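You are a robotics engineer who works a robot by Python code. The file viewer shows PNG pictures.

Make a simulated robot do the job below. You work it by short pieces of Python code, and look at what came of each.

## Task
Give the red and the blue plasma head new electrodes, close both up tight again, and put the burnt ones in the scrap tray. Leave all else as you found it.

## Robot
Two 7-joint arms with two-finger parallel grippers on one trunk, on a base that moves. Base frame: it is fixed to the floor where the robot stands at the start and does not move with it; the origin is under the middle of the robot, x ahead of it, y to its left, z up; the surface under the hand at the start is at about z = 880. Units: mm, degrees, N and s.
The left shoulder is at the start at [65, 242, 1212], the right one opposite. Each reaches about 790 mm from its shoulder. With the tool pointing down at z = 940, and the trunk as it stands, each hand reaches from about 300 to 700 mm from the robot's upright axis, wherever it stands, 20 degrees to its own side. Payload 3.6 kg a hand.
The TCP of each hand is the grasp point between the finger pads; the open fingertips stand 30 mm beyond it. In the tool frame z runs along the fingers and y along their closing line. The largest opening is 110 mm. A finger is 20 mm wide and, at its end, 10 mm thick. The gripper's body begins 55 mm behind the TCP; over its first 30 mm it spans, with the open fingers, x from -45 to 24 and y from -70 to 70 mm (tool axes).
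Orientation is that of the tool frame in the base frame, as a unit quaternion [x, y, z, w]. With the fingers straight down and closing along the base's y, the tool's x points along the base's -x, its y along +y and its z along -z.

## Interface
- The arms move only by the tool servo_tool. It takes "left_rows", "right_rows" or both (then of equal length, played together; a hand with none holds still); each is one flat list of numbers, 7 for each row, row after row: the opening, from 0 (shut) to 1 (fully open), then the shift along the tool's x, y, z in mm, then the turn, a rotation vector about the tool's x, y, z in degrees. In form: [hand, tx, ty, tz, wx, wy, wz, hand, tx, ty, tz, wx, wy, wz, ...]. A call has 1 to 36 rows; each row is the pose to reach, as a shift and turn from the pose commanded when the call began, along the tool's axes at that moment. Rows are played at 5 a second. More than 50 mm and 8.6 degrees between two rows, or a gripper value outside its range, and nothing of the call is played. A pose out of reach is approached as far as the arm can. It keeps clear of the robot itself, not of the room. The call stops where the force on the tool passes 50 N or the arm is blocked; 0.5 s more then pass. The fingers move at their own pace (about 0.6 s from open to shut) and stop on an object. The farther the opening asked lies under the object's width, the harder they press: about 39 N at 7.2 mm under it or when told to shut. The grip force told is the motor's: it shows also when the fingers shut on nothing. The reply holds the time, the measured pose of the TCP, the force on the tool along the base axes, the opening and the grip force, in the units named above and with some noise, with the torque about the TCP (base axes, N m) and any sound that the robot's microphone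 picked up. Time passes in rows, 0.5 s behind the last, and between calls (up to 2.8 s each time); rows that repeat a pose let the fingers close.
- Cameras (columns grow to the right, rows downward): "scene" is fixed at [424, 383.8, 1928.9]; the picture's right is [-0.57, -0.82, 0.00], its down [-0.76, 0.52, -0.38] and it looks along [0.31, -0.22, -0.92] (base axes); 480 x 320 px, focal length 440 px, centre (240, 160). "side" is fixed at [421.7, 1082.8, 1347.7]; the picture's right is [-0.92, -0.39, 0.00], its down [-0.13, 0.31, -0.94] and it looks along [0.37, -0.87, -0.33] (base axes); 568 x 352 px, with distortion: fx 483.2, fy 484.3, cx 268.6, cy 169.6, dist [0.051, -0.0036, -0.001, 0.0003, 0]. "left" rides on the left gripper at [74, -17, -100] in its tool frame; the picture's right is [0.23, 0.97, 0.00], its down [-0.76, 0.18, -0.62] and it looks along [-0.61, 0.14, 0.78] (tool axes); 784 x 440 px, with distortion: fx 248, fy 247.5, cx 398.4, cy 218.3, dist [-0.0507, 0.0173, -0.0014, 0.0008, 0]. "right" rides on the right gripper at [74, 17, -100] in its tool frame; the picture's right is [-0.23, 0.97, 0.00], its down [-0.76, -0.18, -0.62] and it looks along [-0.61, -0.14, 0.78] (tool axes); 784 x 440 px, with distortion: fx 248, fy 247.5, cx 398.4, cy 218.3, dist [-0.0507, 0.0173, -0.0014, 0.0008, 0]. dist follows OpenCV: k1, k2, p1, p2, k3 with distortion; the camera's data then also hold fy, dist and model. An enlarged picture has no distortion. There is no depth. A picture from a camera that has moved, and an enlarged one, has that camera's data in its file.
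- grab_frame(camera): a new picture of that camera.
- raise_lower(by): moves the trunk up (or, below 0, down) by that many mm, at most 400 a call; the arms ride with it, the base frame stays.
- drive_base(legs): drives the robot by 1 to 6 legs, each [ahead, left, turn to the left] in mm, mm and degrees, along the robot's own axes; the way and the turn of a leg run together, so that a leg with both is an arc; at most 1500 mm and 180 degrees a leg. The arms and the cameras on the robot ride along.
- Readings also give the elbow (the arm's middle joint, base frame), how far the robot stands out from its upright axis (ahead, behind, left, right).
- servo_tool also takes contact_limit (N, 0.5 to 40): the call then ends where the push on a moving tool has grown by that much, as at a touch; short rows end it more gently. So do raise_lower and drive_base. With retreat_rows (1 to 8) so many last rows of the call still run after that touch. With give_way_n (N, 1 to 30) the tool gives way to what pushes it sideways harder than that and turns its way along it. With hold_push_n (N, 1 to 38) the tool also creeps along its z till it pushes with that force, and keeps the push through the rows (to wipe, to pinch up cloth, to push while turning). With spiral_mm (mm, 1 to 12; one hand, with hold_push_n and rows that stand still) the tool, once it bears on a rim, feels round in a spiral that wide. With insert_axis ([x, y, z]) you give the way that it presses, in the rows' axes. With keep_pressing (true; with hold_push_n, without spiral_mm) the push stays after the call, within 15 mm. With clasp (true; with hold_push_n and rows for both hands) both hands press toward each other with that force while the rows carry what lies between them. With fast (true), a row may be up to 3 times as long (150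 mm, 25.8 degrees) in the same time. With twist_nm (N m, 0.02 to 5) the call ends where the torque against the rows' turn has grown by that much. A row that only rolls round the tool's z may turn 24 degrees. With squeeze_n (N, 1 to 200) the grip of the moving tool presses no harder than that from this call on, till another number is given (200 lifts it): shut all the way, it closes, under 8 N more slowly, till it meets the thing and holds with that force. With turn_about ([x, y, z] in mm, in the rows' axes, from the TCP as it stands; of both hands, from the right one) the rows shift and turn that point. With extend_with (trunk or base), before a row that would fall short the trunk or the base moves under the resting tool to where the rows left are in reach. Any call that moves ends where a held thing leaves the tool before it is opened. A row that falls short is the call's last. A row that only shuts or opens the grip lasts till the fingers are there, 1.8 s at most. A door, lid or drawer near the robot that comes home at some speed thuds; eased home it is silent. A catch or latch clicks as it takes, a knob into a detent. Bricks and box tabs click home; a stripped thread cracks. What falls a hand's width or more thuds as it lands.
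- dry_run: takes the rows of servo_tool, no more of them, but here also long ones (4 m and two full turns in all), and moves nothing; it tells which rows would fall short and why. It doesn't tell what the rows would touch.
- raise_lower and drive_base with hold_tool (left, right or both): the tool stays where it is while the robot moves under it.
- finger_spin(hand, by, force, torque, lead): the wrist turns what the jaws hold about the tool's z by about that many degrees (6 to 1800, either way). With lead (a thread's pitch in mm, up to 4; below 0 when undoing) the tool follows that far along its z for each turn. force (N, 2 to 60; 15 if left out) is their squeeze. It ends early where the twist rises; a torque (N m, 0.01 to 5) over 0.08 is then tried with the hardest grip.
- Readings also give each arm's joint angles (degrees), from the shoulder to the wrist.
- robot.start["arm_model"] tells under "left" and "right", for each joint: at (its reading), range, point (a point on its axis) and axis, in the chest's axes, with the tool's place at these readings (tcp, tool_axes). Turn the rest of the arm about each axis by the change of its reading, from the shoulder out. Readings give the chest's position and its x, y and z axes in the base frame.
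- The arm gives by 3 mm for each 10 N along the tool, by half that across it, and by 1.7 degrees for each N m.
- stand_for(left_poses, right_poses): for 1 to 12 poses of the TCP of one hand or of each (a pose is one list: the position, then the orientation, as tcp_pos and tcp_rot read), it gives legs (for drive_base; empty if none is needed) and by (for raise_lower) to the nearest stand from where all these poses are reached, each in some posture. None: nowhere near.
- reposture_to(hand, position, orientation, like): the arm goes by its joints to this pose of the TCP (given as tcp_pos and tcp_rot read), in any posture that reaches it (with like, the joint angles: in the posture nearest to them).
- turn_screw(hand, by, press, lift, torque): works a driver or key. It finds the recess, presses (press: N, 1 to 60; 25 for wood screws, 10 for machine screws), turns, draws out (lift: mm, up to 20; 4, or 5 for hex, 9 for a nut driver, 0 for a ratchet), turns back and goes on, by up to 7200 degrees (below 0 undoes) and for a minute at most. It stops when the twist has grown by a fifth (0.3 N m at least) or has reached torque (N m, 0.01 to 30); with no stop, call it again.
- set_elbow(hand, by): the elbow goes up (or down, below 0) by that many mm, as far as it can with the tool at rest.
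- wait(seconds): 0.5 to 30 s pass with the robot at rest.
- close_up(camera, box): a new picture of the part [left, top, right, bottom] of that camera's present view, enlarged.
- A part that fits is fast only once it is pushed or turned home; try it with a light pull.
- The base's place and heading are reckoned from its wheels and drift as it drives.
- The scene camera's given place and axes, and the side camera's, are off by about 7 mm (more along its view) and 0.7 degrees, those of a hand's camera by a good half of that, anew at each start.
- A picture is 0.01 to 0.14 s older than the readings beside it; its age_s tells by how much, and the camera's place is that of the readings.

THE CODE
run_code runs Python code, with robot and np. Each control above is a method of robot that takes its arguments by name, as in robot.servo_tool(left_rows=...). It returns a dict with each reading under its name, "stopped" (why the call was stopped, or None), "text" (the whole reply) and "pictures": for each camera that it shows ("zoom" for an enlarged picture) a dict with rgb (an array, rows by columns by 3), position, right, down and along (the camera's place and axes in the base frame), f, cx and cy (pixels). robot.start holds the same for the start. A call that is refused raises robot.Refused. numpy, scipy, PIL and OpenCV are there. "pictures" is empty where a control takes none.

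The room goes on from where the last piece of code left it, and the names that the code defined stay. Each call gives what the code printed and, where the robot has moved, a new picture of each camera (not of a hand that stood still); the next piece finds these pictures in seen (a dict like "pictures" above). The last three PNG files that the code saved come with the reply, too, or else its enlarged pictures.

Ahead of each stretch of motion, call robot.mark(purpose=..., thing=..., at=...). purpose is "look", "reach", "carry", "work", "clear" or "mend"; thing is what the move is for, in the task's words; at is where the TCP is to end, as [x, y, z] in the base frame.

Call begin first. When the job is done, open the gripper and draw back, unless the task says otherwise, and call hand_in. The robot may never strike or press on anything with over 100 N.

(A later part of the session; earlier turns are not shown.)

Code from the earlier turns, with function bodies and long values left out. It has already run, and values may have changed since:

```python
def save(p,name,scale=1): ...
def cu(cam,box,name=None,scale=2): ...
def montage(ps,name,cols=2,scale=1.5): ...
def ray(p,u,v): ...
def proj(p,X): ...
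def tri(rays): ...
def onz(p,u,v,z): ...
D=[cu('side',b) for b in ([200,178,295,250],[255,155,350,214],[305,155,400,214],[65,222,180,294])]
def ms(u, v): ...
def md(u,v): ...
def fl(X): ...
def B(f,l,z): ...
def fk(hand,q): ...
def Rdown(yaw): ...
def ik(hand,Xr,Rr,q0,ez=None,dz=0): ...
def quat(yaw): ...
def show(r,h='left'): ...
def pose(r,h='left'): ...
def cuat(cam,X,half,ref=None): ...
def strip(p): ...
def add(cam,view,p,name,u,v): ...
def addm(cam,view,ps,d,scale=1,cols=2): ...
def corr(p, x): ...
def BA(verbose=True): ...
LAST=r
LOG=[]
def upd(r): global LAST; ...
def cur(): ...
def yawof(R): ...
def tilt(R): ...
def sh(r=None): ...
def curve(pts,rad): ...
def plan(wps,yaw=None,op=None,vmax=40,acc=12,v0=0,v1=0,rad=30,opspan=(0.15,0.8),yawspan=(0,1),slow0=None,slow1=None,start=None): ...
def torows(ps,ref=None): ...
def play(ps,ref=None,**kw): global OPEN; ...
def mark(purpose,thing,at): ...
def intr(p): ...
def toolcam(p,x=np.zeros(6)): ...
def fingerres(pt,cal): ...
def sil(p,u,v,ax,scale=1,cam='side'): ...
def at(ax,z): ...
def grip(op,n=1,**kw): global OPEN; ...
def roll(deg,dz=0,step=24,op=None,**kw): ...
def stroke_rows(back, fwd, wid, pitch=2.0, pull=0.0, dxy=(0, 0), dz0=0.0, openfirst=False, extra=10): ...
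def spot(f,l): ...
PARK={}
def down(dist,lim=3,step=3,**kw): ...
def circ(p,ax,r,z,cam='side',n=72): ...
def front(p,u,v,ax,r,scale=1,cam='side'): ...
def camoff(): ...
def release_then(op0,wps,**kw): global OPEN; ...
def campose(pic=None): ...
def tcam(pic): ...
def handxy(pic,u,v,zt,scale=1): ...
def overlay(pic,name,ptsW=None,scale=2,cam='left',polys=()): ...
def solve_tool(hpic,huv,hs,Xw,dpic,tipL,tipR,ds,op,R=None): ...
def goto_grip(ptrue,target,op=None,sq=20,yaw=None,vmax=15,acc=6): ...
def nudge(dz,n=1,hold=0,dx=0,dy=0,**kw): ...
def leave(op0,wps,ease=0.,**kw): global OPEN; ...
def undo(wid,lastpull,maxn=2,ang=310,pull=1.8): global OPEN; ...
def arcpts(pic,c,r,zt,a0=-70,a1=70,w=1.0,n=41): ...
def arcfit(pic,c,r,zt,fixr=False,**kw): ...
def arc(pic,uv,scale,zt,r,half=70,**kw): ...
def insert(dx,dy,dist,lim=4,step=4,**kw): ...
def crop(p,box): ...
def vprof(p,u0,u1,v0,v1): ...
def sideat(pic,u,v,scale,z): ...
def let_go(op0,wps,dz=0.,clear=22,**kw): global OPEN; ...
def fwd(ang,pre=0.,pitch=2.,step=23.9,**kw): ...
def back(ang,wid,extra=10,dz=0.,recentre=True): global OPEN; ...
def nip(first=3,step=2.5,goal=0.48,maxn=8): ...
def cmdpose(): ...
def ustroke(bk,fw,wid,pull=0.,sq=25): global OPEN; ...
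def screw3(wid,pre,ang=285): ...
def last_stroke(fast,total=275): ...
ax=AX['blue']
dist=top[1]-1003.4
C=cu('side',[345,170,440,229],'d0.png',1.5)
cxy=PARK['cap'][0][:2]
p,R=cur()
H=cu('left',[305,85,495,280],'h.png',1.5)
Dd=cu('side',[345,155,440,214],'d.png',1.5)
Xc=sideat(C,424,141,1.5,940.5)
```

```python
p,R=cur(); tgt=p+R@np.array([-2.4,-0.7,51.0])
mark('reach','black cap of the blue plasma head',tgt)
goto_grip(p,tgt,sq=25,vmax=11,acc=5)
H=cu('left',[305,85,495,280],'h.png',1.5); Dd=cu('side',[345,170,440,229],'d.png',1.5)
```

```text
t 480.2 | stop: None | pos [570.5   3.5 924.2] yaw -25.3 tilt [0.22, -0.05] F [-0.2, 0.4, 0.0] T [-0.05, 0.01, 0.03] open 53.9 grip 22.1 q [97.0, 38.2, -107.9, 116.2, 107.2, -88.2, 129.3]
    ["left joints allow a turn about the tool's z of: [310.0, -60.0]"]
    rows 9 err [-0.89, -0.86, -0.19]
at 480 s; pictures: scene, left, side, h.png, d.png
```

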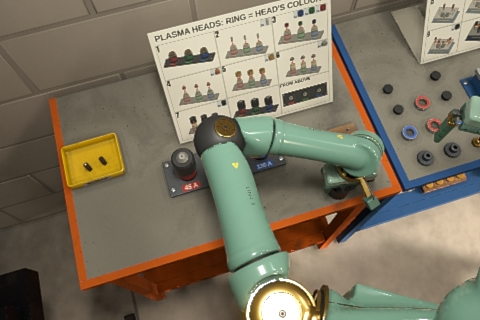

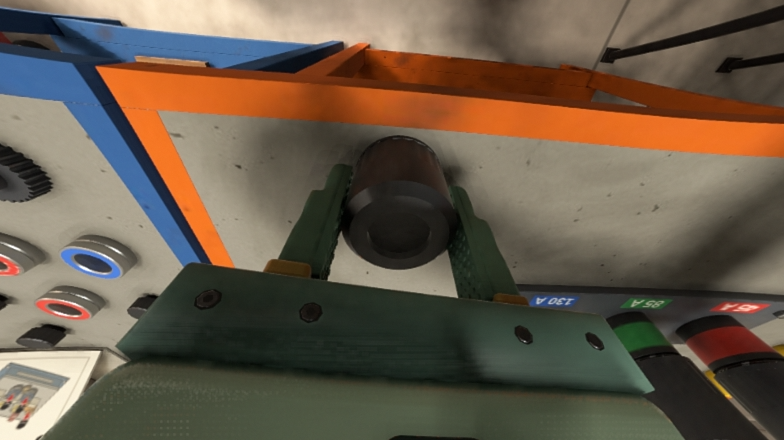

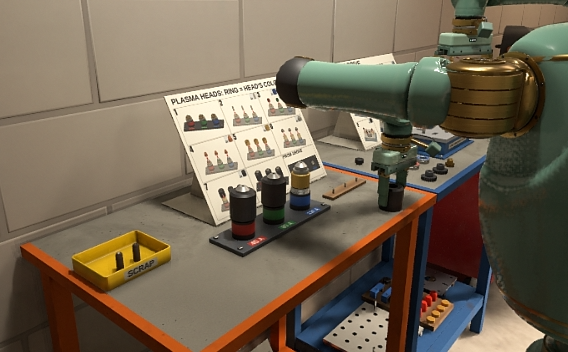

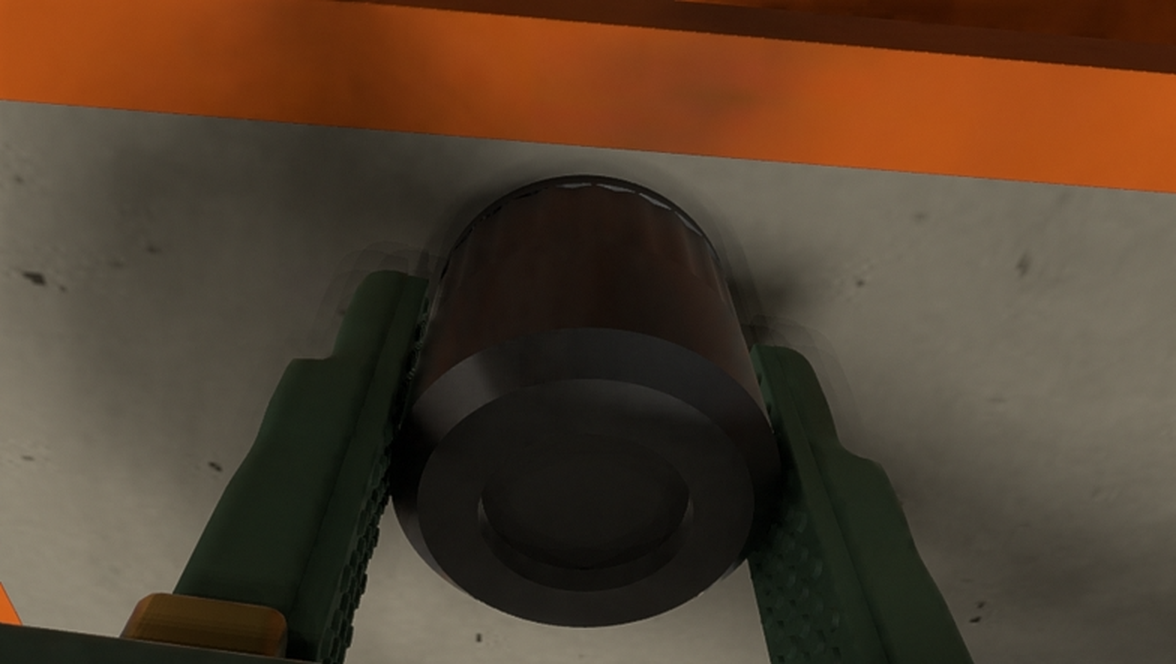

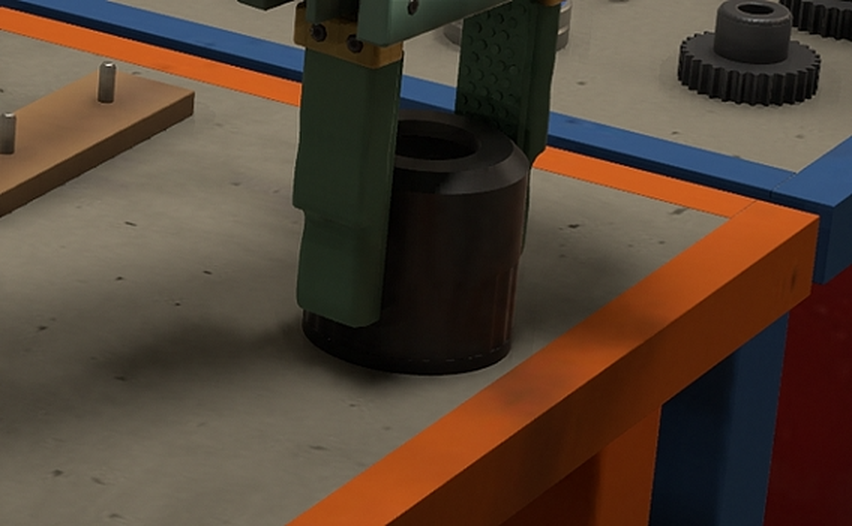

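```python
for zt in (-17.,-16.,-15.): print(zt,arc(H,(585,378),1.5,zt,22.5,80))
p,R=cur()
ps=plan([at(p,1060),at(ax,1082),at(ax,1053)],yaw=20,vmax=30,acc=7,slow0=(8,10),slow1=(12,9),rad=35,yawspan=(0.3,0.95))
print([ (np.round(P_).tolist()) for o,P_,R_ in ps])
d=robot.dry_run(left_rows=torows(ps)); print(d['text'][:300])
if 'every row is in reach' in d['text']:
    mark('carry','black cap of the blue plasma head',at(ax,982))
    play(ps)
    H=cu('left',[305,85,495,280],'h.png',1.5); Dd=cu('side',[255,140,350,199],'d.png',1.5); print(LAST['left_elbow'])
```

```text
-17.0 ([0.75, -0.1], [0.76, -0.38, 22.31, 0.03])
-16.0 ([0.12, 0.05], [-0.13, -0.18, 22.57, 0.03])
-15.0 ([-0.51, 0.21], [-1.06, 0.04, 22.87, 0.03])
[[570.0, 4.0, 928.0], [570.0, 4.0, 939.0], [570.0, 4.0, 956.0], [570.0, 4.0, 979.0], [570.0, 4.0, 1008.0], [572.0, 4.0, 1037.0], [586.0, 12.0, 1059.0], [611.0, 26.0, 1065.0], [637.0, 39.0, 1068.0], [662.0, 53.0, 1071.0], [688.0, 67.0, 1074.0], [713.0, 80.0, 1076.0], [736.0, 93.0, 1079.0], [752.0, 101.0, 1075.0], [759.0, 105.0, 1066.0], [761.0, 106.0, 1057.0], [762.0, 106.0, 1053.0]]
every row is in reach
t 483.9 | stop: None | pos [ 764.6  109.6 1054.2] yaw 20.3 tilt [-0.25, 0.07] F [-0.3, 0.3, -0.8] T [-0.01, 0.01, 0.02] open 53.7 grip 22.2 q [120.9, 65.9, -113.3, 106.1, 131.5, -103.9, 140.3]
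    ["left joints allow a turn about the tool's z of: [350.0, -40.0]"]
    rows 17 err [3.1, 3.2, 1.2]
[721.3, 394.4, 1259.0]
at 484 s; pictures: scene, left, side, h.png, d.png
```

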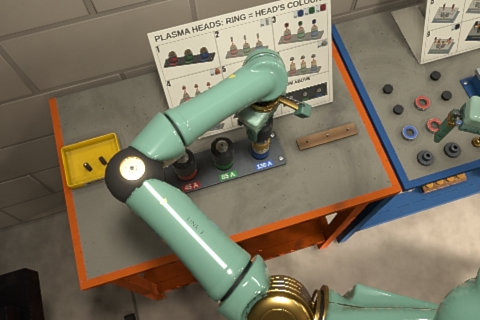

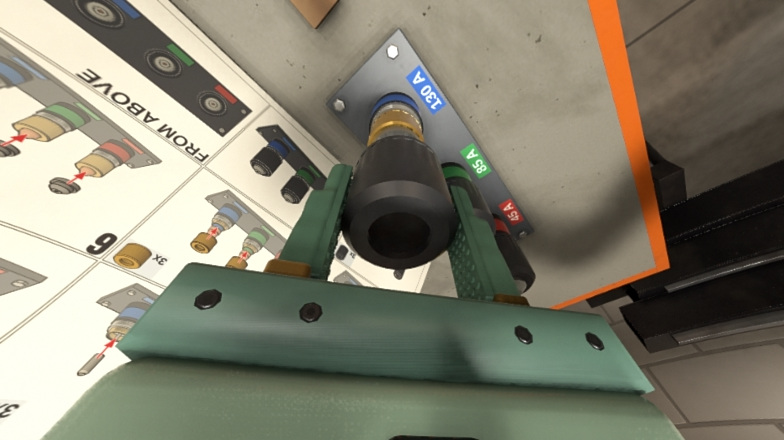

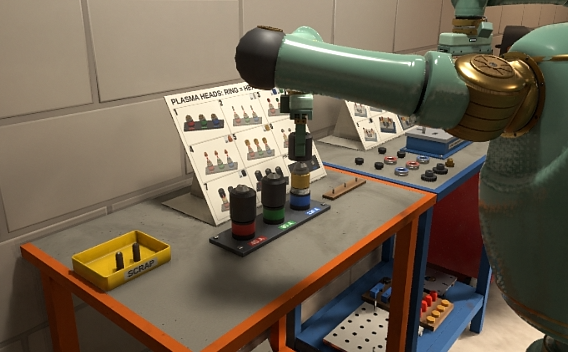

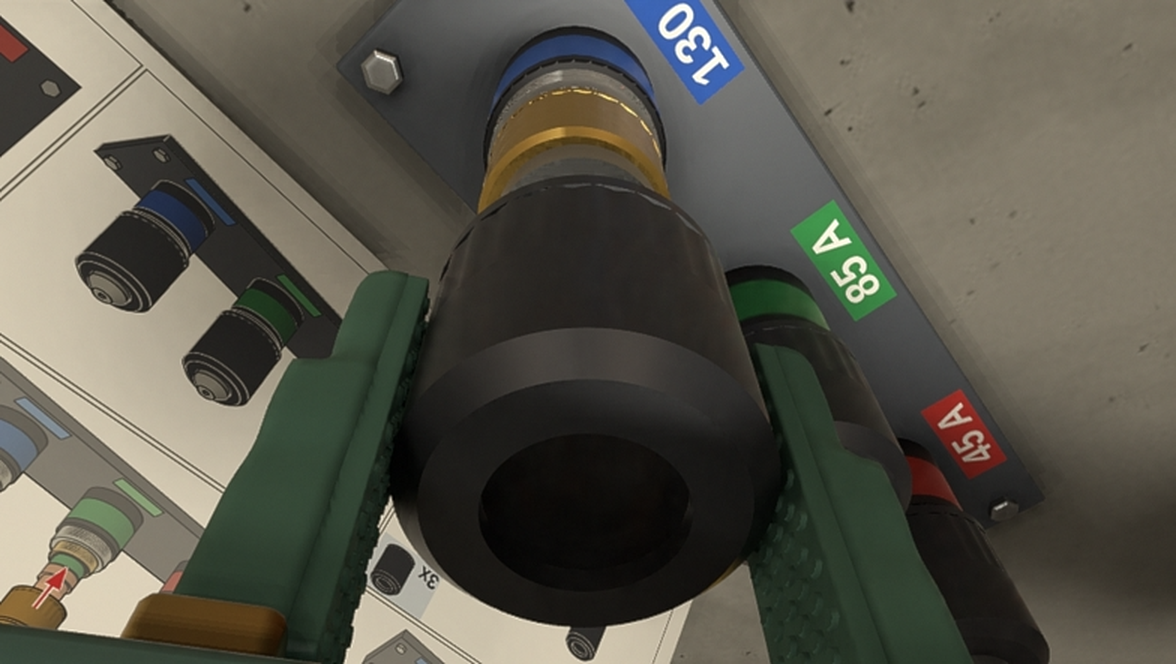

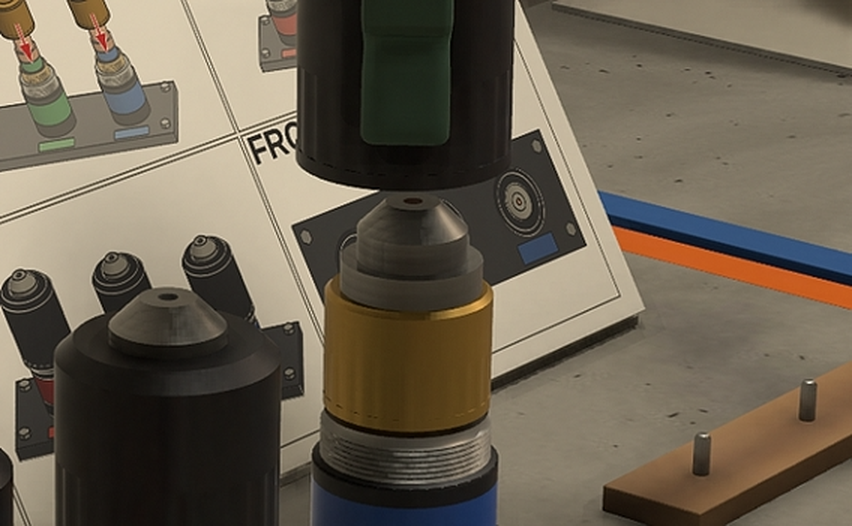

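```python
a=Dd['rgb'].astype(float).sum(2)
def edge(row,u0,u1,pic=a):
    s=pic[row-1:row+2,u0:u1].mean(0); g=np.abs(np.diff(s)); k=int(np.argmax(g)); lo=max(0,k-1); w=g[lo:k+2]; return u0+0.5+float((np.arange(lo,lo+len(w))*w).sum()/w.sum())
for row in (50,65,80,95):
    l=edge(row,192,206); r=edge(row,334,348); L_=sil(Dd,l,row,ax); R_=sil(Dd,r,row,ax); print('cap',row,round(l,1),round(r,1),np.round((L_+R_)/2,2),round(R_[0]-L_[0],1))
for row in (215,230,245,258):
    l=edge(row,210,222); r=edge(row,322,334); L_=sil(Dd,l,row,ax); R_=sil(Dd,r,row,ax); print('brass',row,round(l,1),round(r,1),np.round((L_+R_)/2,2),round(R_[0]-L_[0],1))
zb=front(Dd,403,191,ax,26,1.5); print('cap bottom',zb)
zt=zb-981+39.6
for z in (zt-1,zt,zt+1): print(z,arc(H,(571,138),1.5,z,19.8,60))
print('cap bottom arc',arc(H,(585,175),1.5,39.6,26.,45),'top',arc(H,(585,378),1.5,-16.2,22.5,80))
```

```text
cap 50 197.6 341.7 [  -1.6 1036.4] 54.0
cap 65 197.6 341.2 [  -1.6 1030.5] 53.9
cap 80 197.6 340.8 [  -1.5 1024.6] 53.9
cap 95 196.3 336.3 [  -2.5 1018.7] 52.7
brass 215 215.7 327.8 [  0.6 970.5] 42.8
brass 230 214.5 327.5 [  0.4 964.4] 43.3
brass 245 215.1 326.8 [  0.5 958.2] 42.8
brass 258 215.1 326.7 [  0.6 952.9] 42.9
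cap bottom 1014.5
72.1 ([2.29, -2.47], [4.15, -2.95, 18.38, 0.15])
73.1 ([1.98, -2.41], [3.8, -2.86, 18.42, 0.16])
74.1 ([1.67, -2.34], [3.36, -2.8, 18.57, 0.17])
cap bottom arc ([0.88, 0.49], [-0.02, -0.13, 26.86, 0.04]) top ([0.25, 0.02], [0.01, -0.2, 22.55, 0.03])
at 484 s; pictures: none, as the robot has not moved
```

```python
H2=cu('left',[355,88,440,150],'h.png',1.5)
print(H2['rgb'].shape)
for z in (73.6,74.6,75.6): print(z,arc(H,(571,127),1.5,z,21.4,55))
```

```text
(443, 784, 3)
73.6 ([2.39, -2.46], [2.95, -2.28, 21.11, 0.07])
74.6 ([2.09, -2.4], [2.54, -2.19, 21.23, 0.06])
75.6 ([1.8, -2.34], [2.2, -2.12, 21.28, 0.05])
at 484 s; pictures: h.png
```

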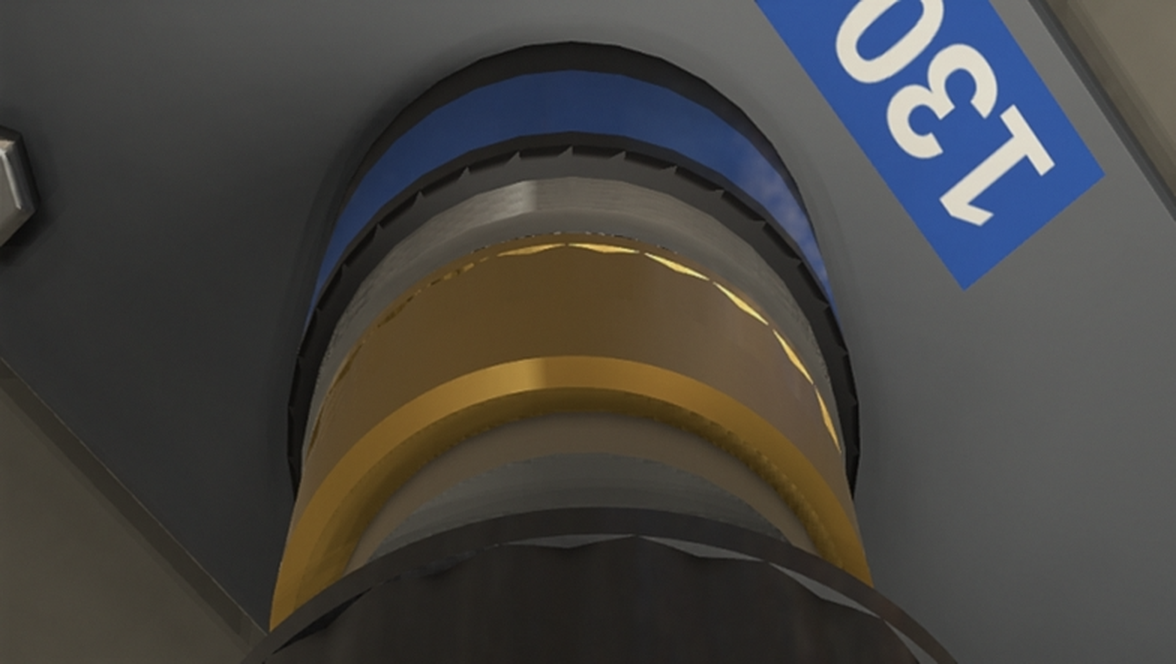

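```python
insert(2.15,-2.0,79,lim=5,step=5)
H=cu('left',[305,85,495,280],'h.png',1.5); Dd=cu('side',[255,155,350,214],'d.png',1.5)
```

```text
t 487.7 | stop: stopped in row 16 (left hand): the force on the tool changed by as much as was asked; the commanded pose now lies on the row's line, as far along as the tool got | pos [762.4 107.2 982.3] yaw 20.3 tilt [-0.25, 0.07] F [-1.8, -0.1, -1.3] T [0.02, -0.04, -0.02] open 53.7 grip 21.3 q [110.7, 65.4, -113.7, 106.0, 120.1, -92.7, 136.6]
    ["left joints allow a turn about the tool's z of: [320.0, -40.0]", "stopped in row 16 (left hand): the force on the tool changed by as much as was asked; the commanded pose now lies on the row's line, as far along as the tool got"]
    went 71.9
at 488 s; pictures: scene, left, side, h.png, d.png
```

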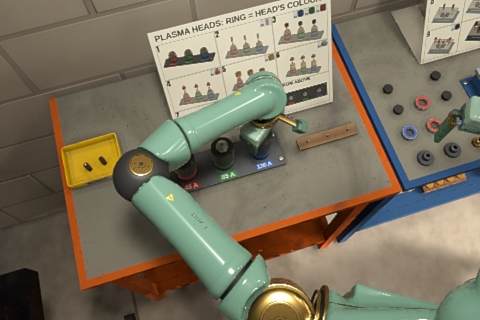

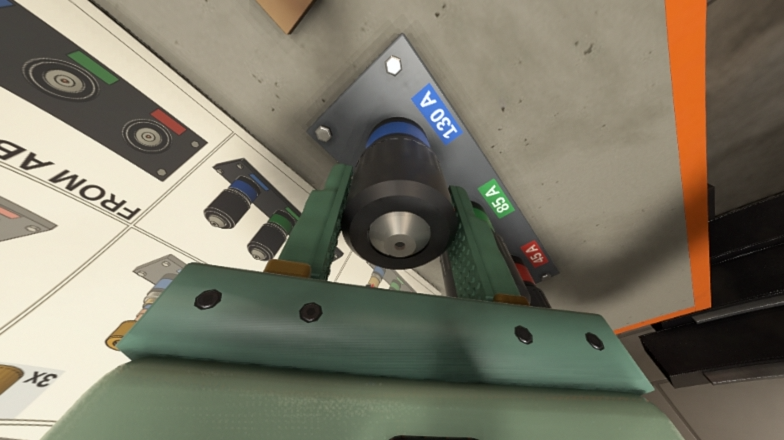

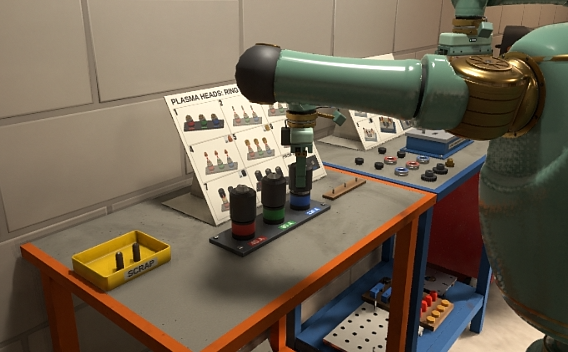

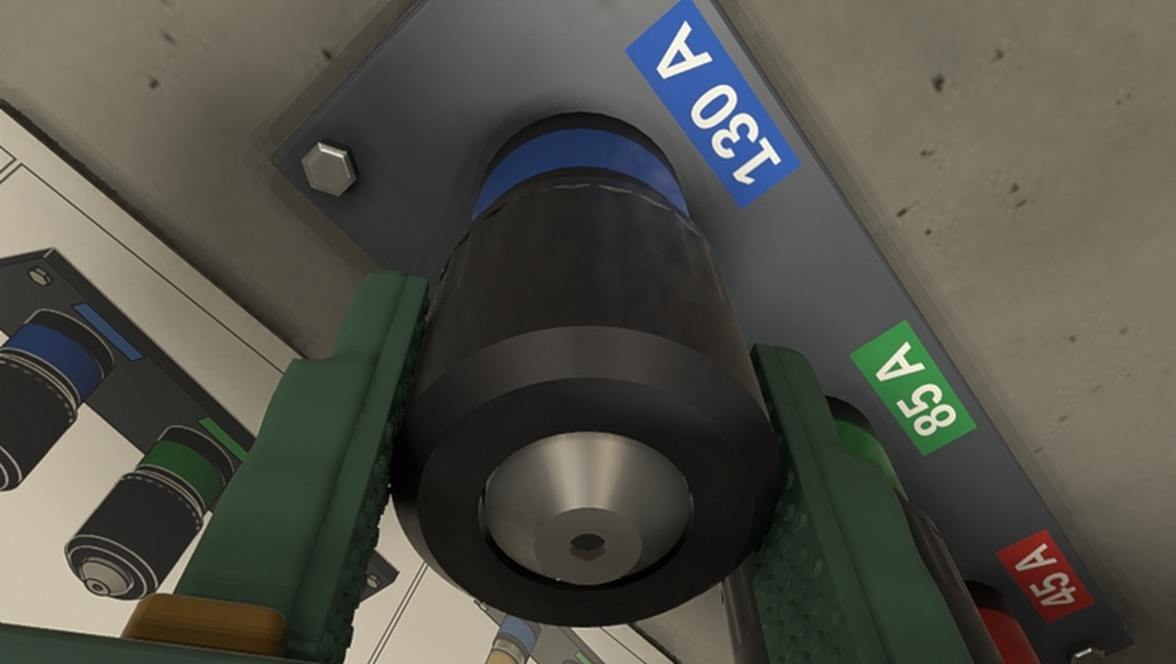

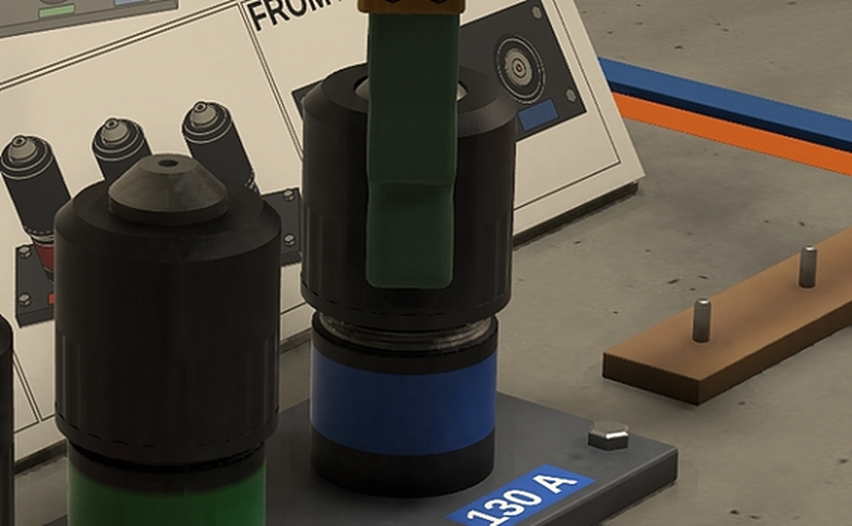

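```python
zb=front(Dd,405,332,ax,26,1.5); print('bottom',zb)
pre=float(np.clip(zb-942+1.3,1.3,3)); print(pre)
mark('work','black cap of the blue plasma head',at(ax,976))
ok=screw3(53.7,pre=pre); print(ok)
Dd=cu('side',[255,155,350,214],'d.png',1.5)
```

```text
bottom 941.6
1.3
t 490.9 | stop: None | pos [759.6 106.9 980.7] yaw 95.0 tilt [-0.15, -0.17] F [-0.4, 0.0, 3.6] T [0.01, 0.0, 0.03] open 53.7 grip 22.1 q [87.6, 67.2, -84.4, 106.4, 119.1, -106.1, -142.7]
    ["left joints allow a turn about the tool's z of: [30.0, -320.0]"]
    sank 1.6 turned 279.3
t 494.8 | stop: None | pos [761.  106.5 980.4] yaw 20.3 tilt [-0.23, -0.04] F [-1.2, 1.3, 1.6] T [-0.03, 0.04, 0.06] open 52.9 grip 22.9 q [110.7, 65.5, -113.5, 106.2, 120.1, -92.7, 136.7]
    ["left joints allow a turn about the tool's z of: [320.0, -40.0]"]
t 497.7 | stop: None | pos [761.4 106.1 979.2] yaw 95.1 tilt [-0.15, -0.17] F [1.5, -0.5, 0.9] T [0.01, -0.02, 0.05] open 52.9 grip 22.9 q [85.1, 67.0, -82.1, 106.2, 118.4, -106.6, -142.5]
    ["left joints allow a turn about the tool's z of: [30.0, -320.0]"]
    sank 1.2 turned 279.2
t 501.6 | stop: None | pos [761.2 105.7 978.1] yaw 20.0 tilt [-0.13, 0.09] F [-1.1, 0.8, 1.2] T [-0.01, -0.01, -0.01] open 53.4 grip 22.6 q [109.9, 65.5, -112.8, 106.3, 119.8, -93.1, 137.0]
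    ["left joints allow a turn about the tool's z of: [320.0, -40.0]"]
t 504.4 | stop: None | pos [761.  104.2 977.7] yaw 95.1 tilt [-0.16, -0.01] F [-0.1, -0.9, 1.0] T [0.0, -0.02, 0.02] open 53.4 grip 22.5 q [83.7, 66.5, -81.1, 105.6, 118.0, -106.7, -142.7]
    ["left joints allow a turn about the tool's z of: [30.0, -320.0]"]
    sank 0.4 turned 279.7
elbow [724.6, 393.6, 1181.3]
True
at 504 s; pictures: scene, left, side, d.png
```

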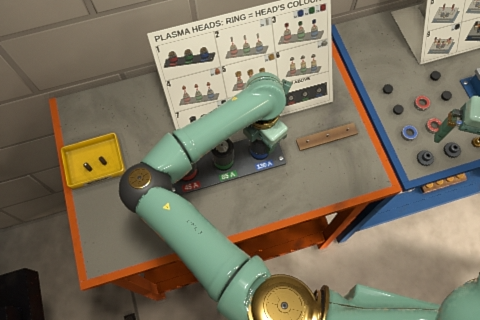

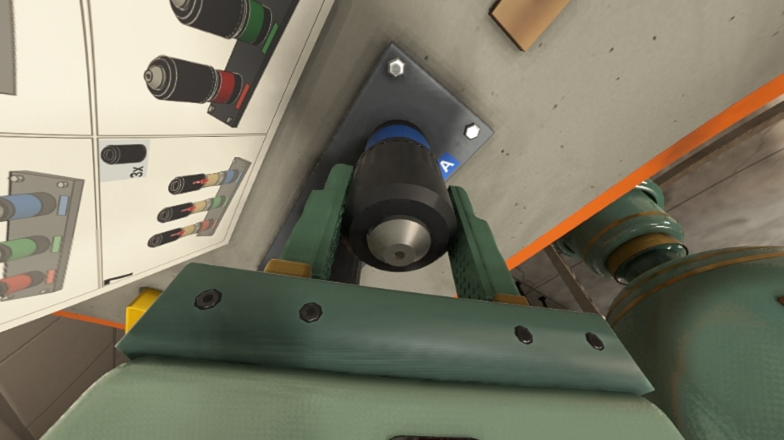

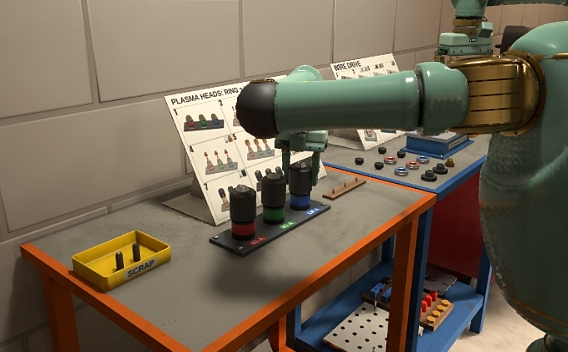

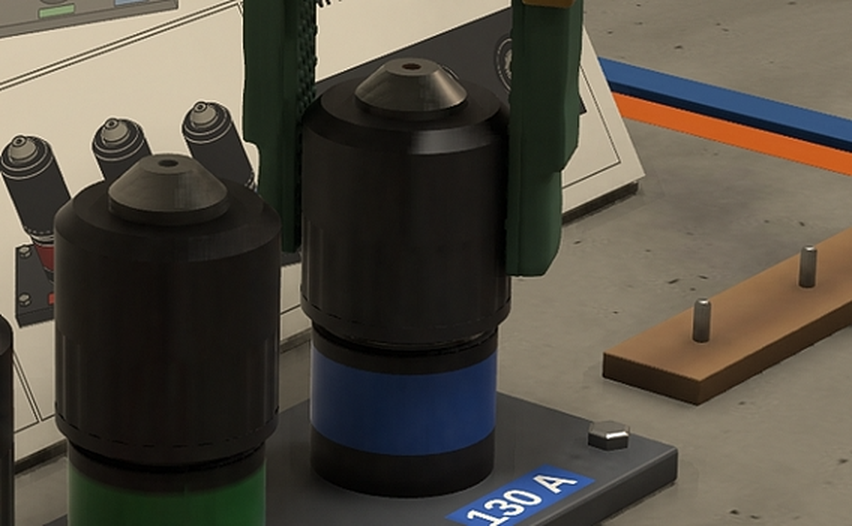

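```python
def gm(p,g=2.2): 
    return {'rgb':(255*(p['rgb']/255.)**(1/g)).astype(np.uint8)}
box=(190,25,355,260)
montage([gm(crop(D[1],box)),gm(crop(Dd,box))],'m.png',2,3.5)
print(D[1]['cx'],Dd['cx'],D[1]['cy'],Dd['cy'])
```

```text
82.1 82.1 86.7 86.7
at 504 s; pictures: m.png
```

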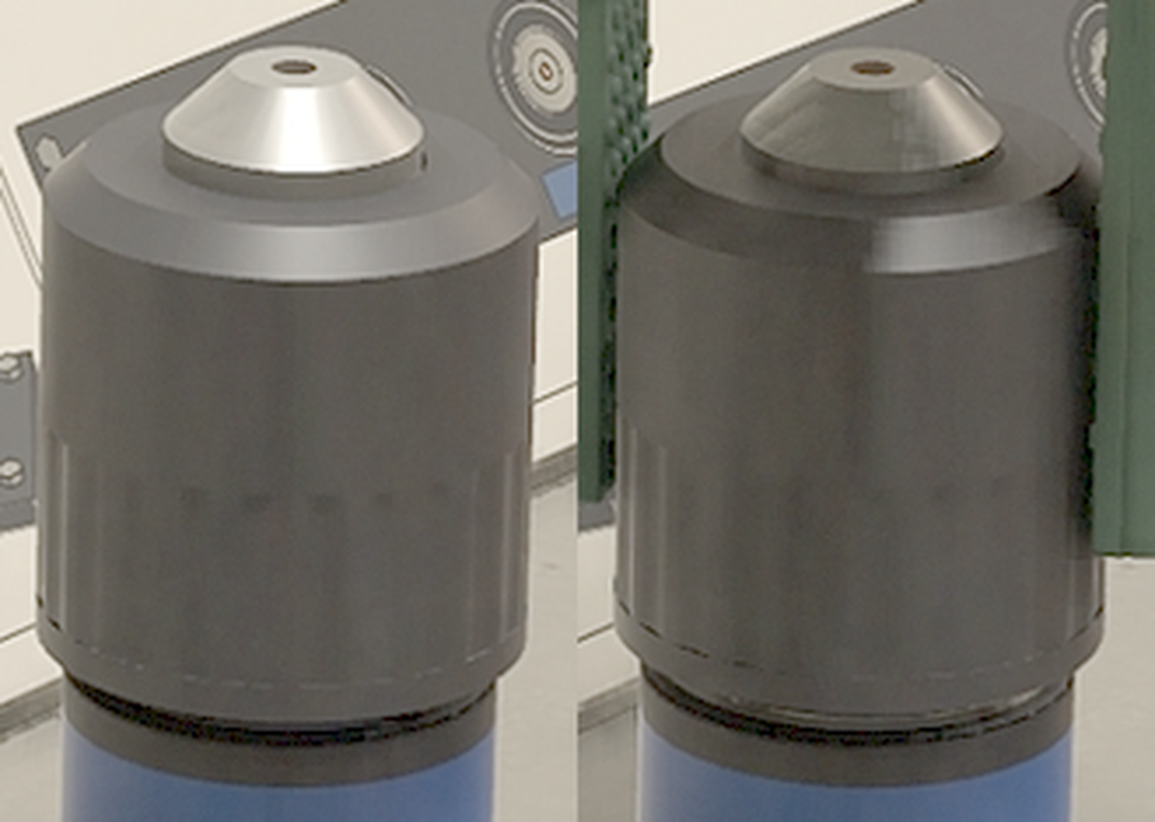

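```python
back(-285,53.7)
last_stroke(170)
Dd=cu('side',[255,155,350,214]); montage([gm(crop(D[1],box)),gm(crop(Dd,box))],'m.png',2,3.5)
```

```text
t 508.4 | stop: None | pos [761.8 105.7 977.7] yaw 20.3 tilt [-0.29, 0.3] F [-1.2, 1.2, 1.2] T [0.04, 0.07, 0.01] open 53.7 grip 22.5 q [109.7, 65.3, -113.0, 106.0, 119.6, -92.7, 136.9]
    ["left joints allow a turn about the tool's z of: [320.0, -40.0]"]
t 512.0 | stop: stopped in row 15 (left hand): the torque grew by the amount asked; the commanded pose is now the measured one | pos [761.5 104.8 977.6] yaw 166.1 tilt [0.09, -0.24] F [1.7, 0.4, 0.0] T [-0.01, -0.06, -0.27] open 53.2 grip 38.3 q [89.7, 67.2, -88.5, 106.2, 117.9, -103.0, -73.0]
    ["left joints allow a turn about the tool's z of: [100.0, -250.0]", 'stopped in row 15 (left hand): the torque grew by the amount asked; the commanded pose is now the measured one']
    turned 214.2
at 512 s; pictures: scene, left, side, m.png
```

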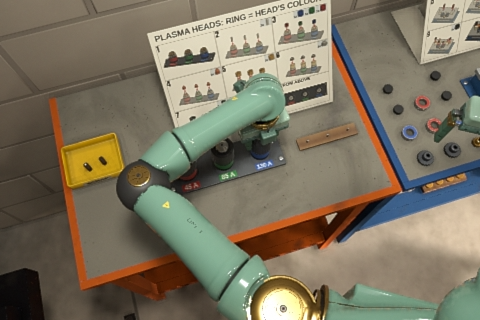

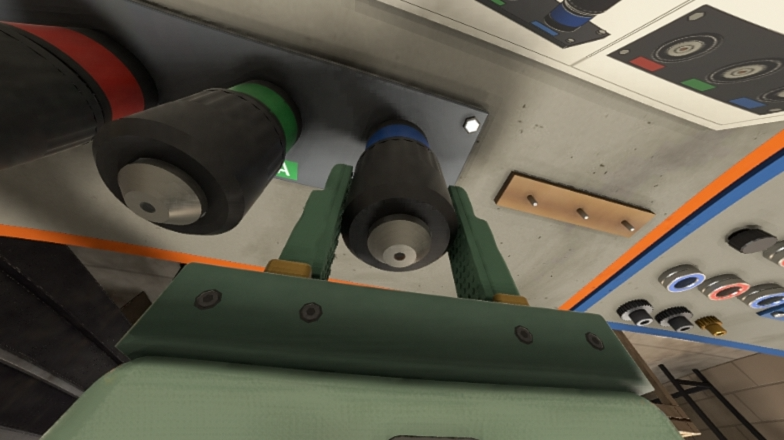

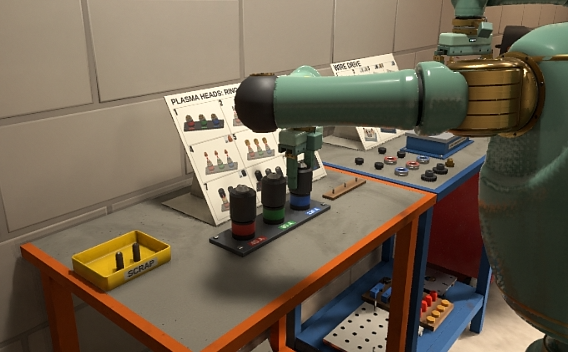

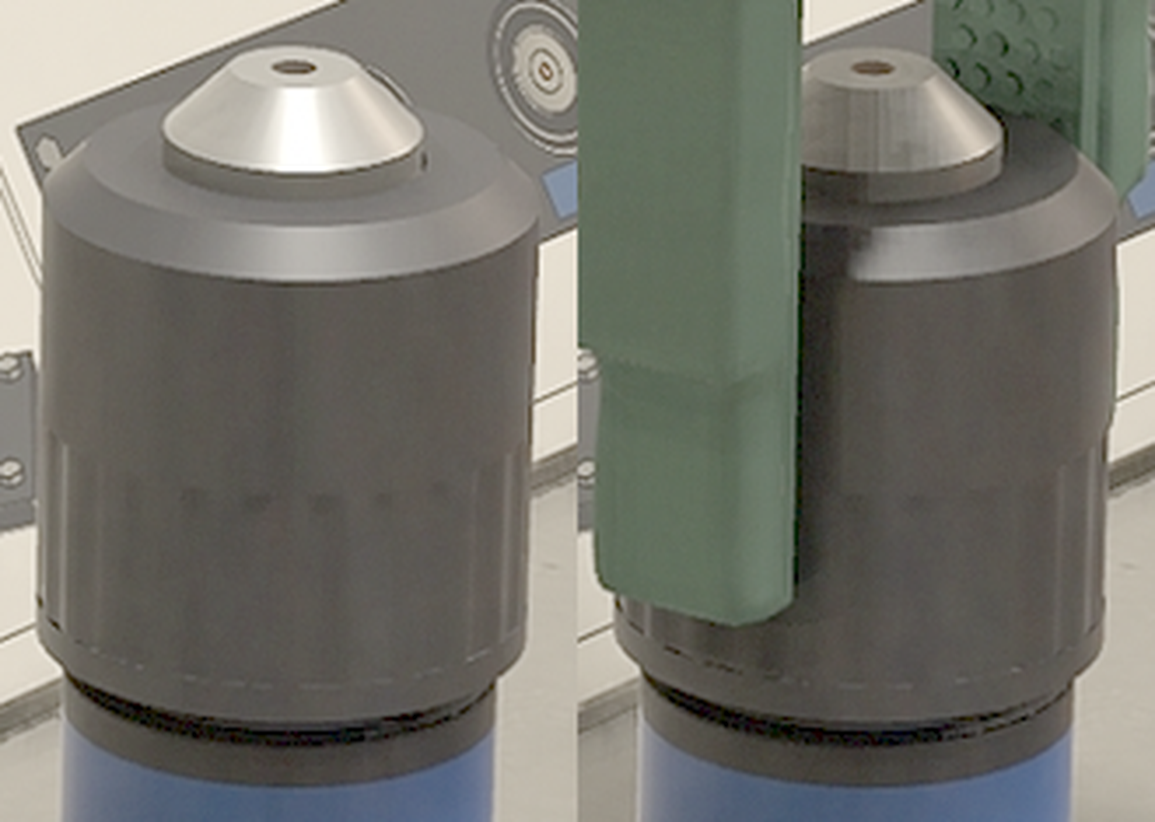

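```python
nip(first=10,step=2,goal=0.47,maxn=6)
Dd=cu('side',[255,155,350,214]); montage([gm(crop(D[1],box)),gm(crop(Dd,box))],'m.png',2,3.5)
```

```text
t 513.1 | stop: None | pos [761.5 104.8 977.5] yaw 157.5 tilt [-0.04, -0.22] F [1.9, -0.1, 0.5] T [0.02, 0.0, 0.33] open 53.2 grip 38.1 q [88.8, 67.1, -87.4, 106.1, 117.9, -103.5, -81.5]
    ["left joints allow a turn about the tool's z of: [90.0, -260.0]"]
    sank 0.1 turned 8.5
t 513.5 | stop: None | pos [761.5 104.8 977.5] yaw 155.6 tilt [-0.05, -0.22] F [1.0, -0.5, 2.4] T [0.04, -0.04, 0.35] open 53.2 grip 38.3 q [88.6, 67.1, -87.1, 106.1, 117.9, -103.6, -83.4]
    ["left joints allow a turn about the tool's z of: [90.0, -260.0]"]
    sank 0.0 turned 1.9
t 513.9 | stop: None | pos [761.5 104.7 977.5] yaw 154.6 tilt [-0.19, -0.31] F [1.2, 0.8, 2.3] T [-0.02, 0.0, 0.84] open 53.4 grip 38.5 q [88.5, 67.1, -86.9, 106.0, 117.9, -103.7, -84.4]
    ["left joints allow a turn about the tool's z of: [90.0, -260.0]"]
    sank 0.0 turned 1.0
at 514 s; pictures: scene, left, side, m.png
```

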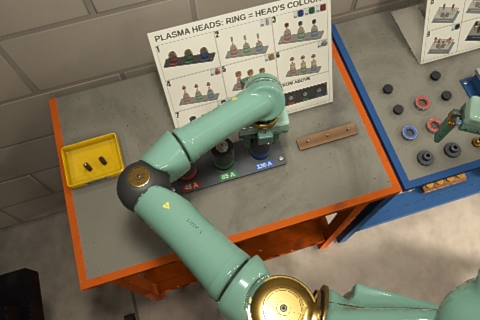

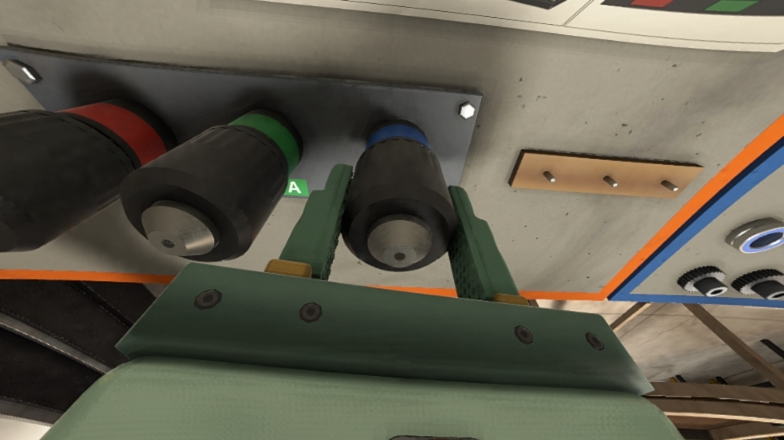

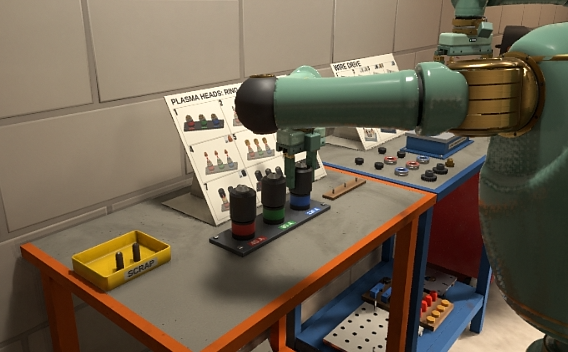

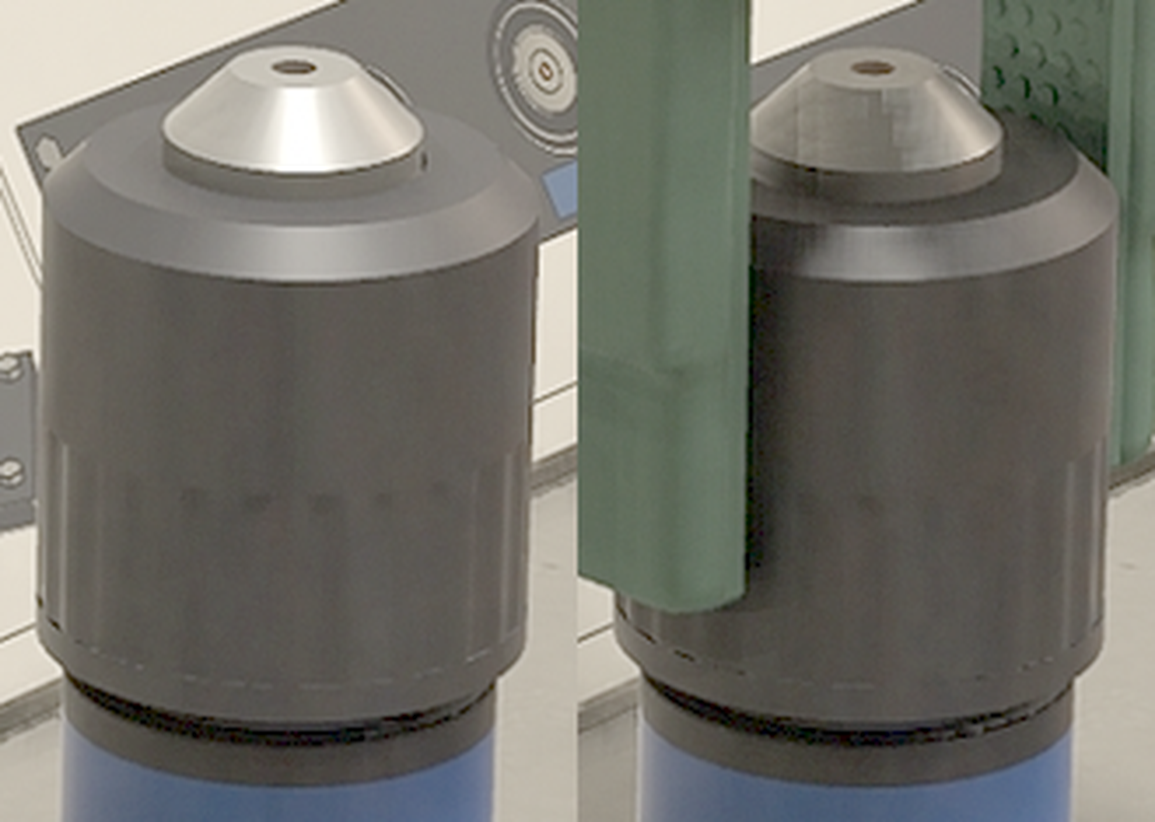

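```python
ref=cmdpose(); p,R=cur(); end=np.array([610.,170.,1125.])
OPEN=72
ps=[(72,ref[0],ref[1])]+plan([at(p,1090),end],yaw=yawof(R),op=110,vmax=30,acc=7,start=(p,R),slow0=(45,12),opspan=(0.4,0.85),rad=40)
OPEN=0
d=robot.dry_run(left_rows=torows(ps,ref)); print(d['text'][:300])
if 'every row is in reach' in d['text']:
    mark('clear','blue plasma head',end)
    play(ps,ref=ref); print(LAST['left_elbow'])
    a1=cu('side',[205,150,335,250],'a.png',2); a2=cu('side',[60,215,190,296],'b.png',1.5); a3=cu('scene',[40,80,410,300],'c.png',2.4)
```

```text
every row is in reach
t 517.7 | stop: None | pos [ 608.9  172.2 1122.7] yaw 154.2 tilt [0.17, -0.27] F [-0.6, 0.2, -0.2] T [-0.01, 0.0, 0.01] open 109.8 grip 0.1 q [116.4, 74.3, -85.2, 139.3, 155.3, -125.7, -44.7]
    ["left joints allow a turn about the tool's z of: [140.0, -240.0]"]
    rows 16 err [-1.1, 2.2, -2.3]
[712.7, 438.2, 1251.5]
at 518 s; pictures: scene, left, side, a.png, b.png, c.png
```

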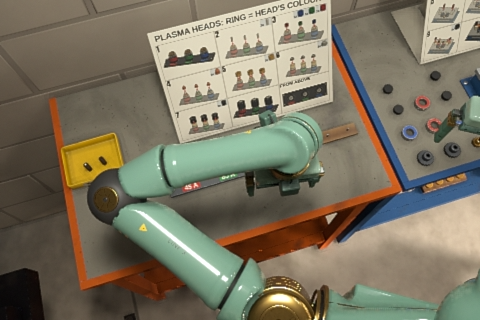

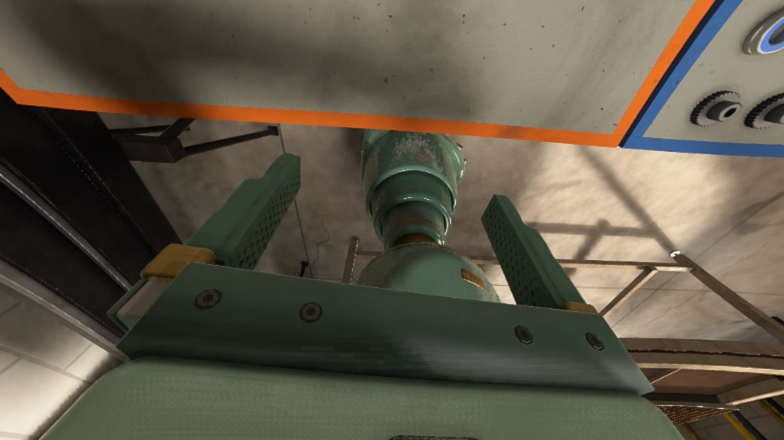

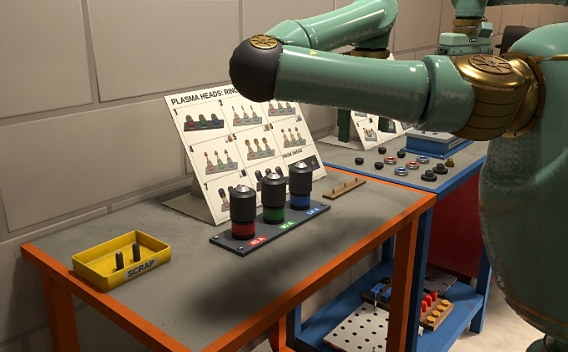

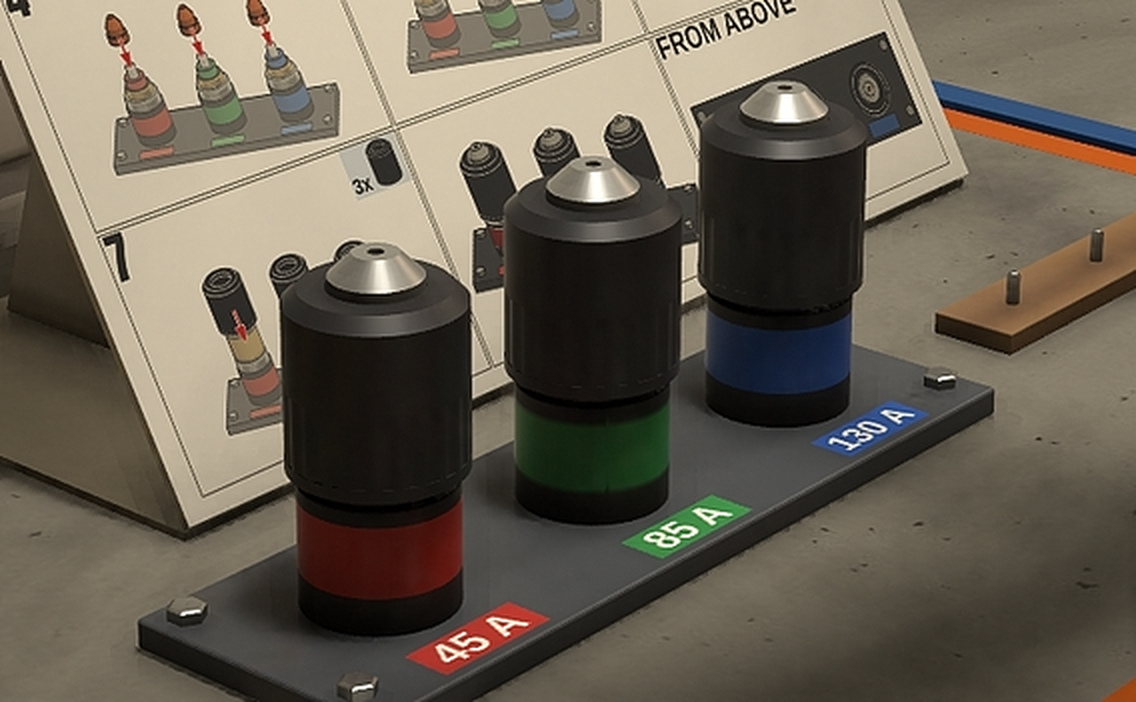

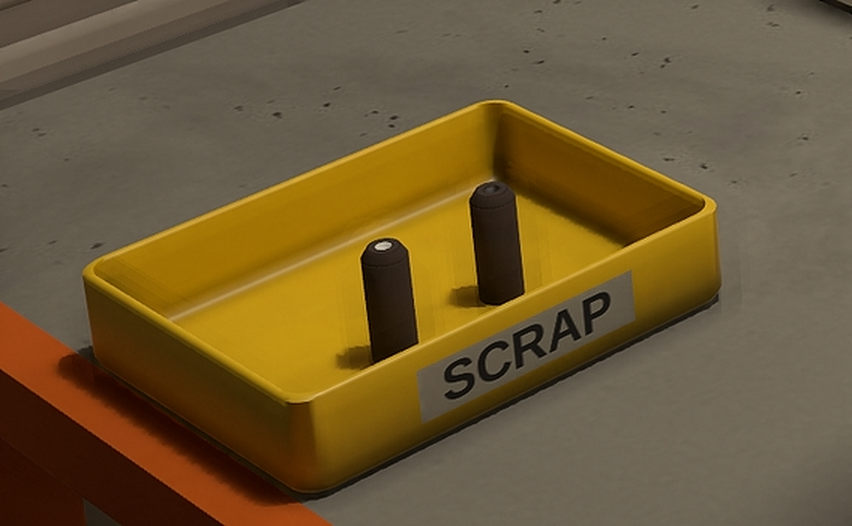

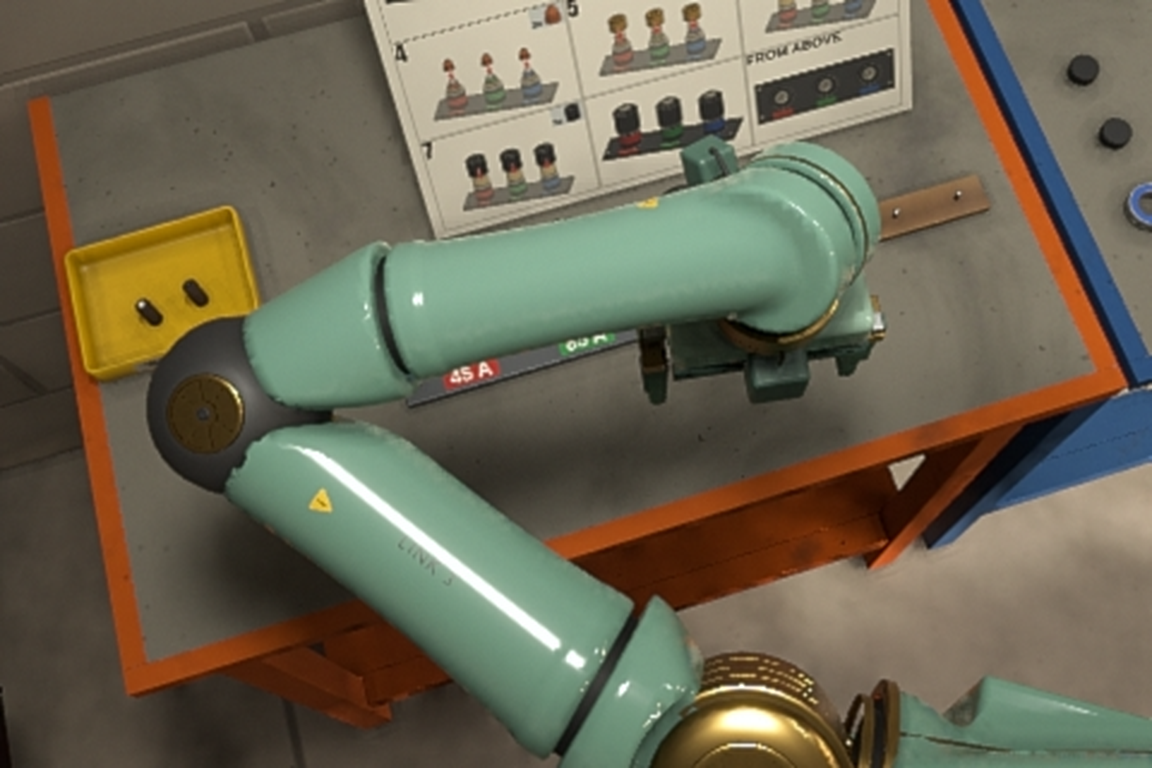

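```python
s0=robot.start['pictures']['side']; s1=robot.grab_frame(camera='side')['pictures']['side']
montage([crop(s0,(20,60,500,330)),crop(s1,(20,60,500,330))],'m.png',1,2.2)
print([ (l.get('t'),k,v) for l in LOG for k,v in l.items() if 'sound' in k.lower() or 'heard' in k.lower()])
print([ (l.get('t'),x) for l in LOG for x in l.get('text','').split('\n') if any(w in x.lower() for w in ('sound','crack','thud','click','microphone'))])
```

```text
[]
[]
at 518 s; pictures: m.png
```

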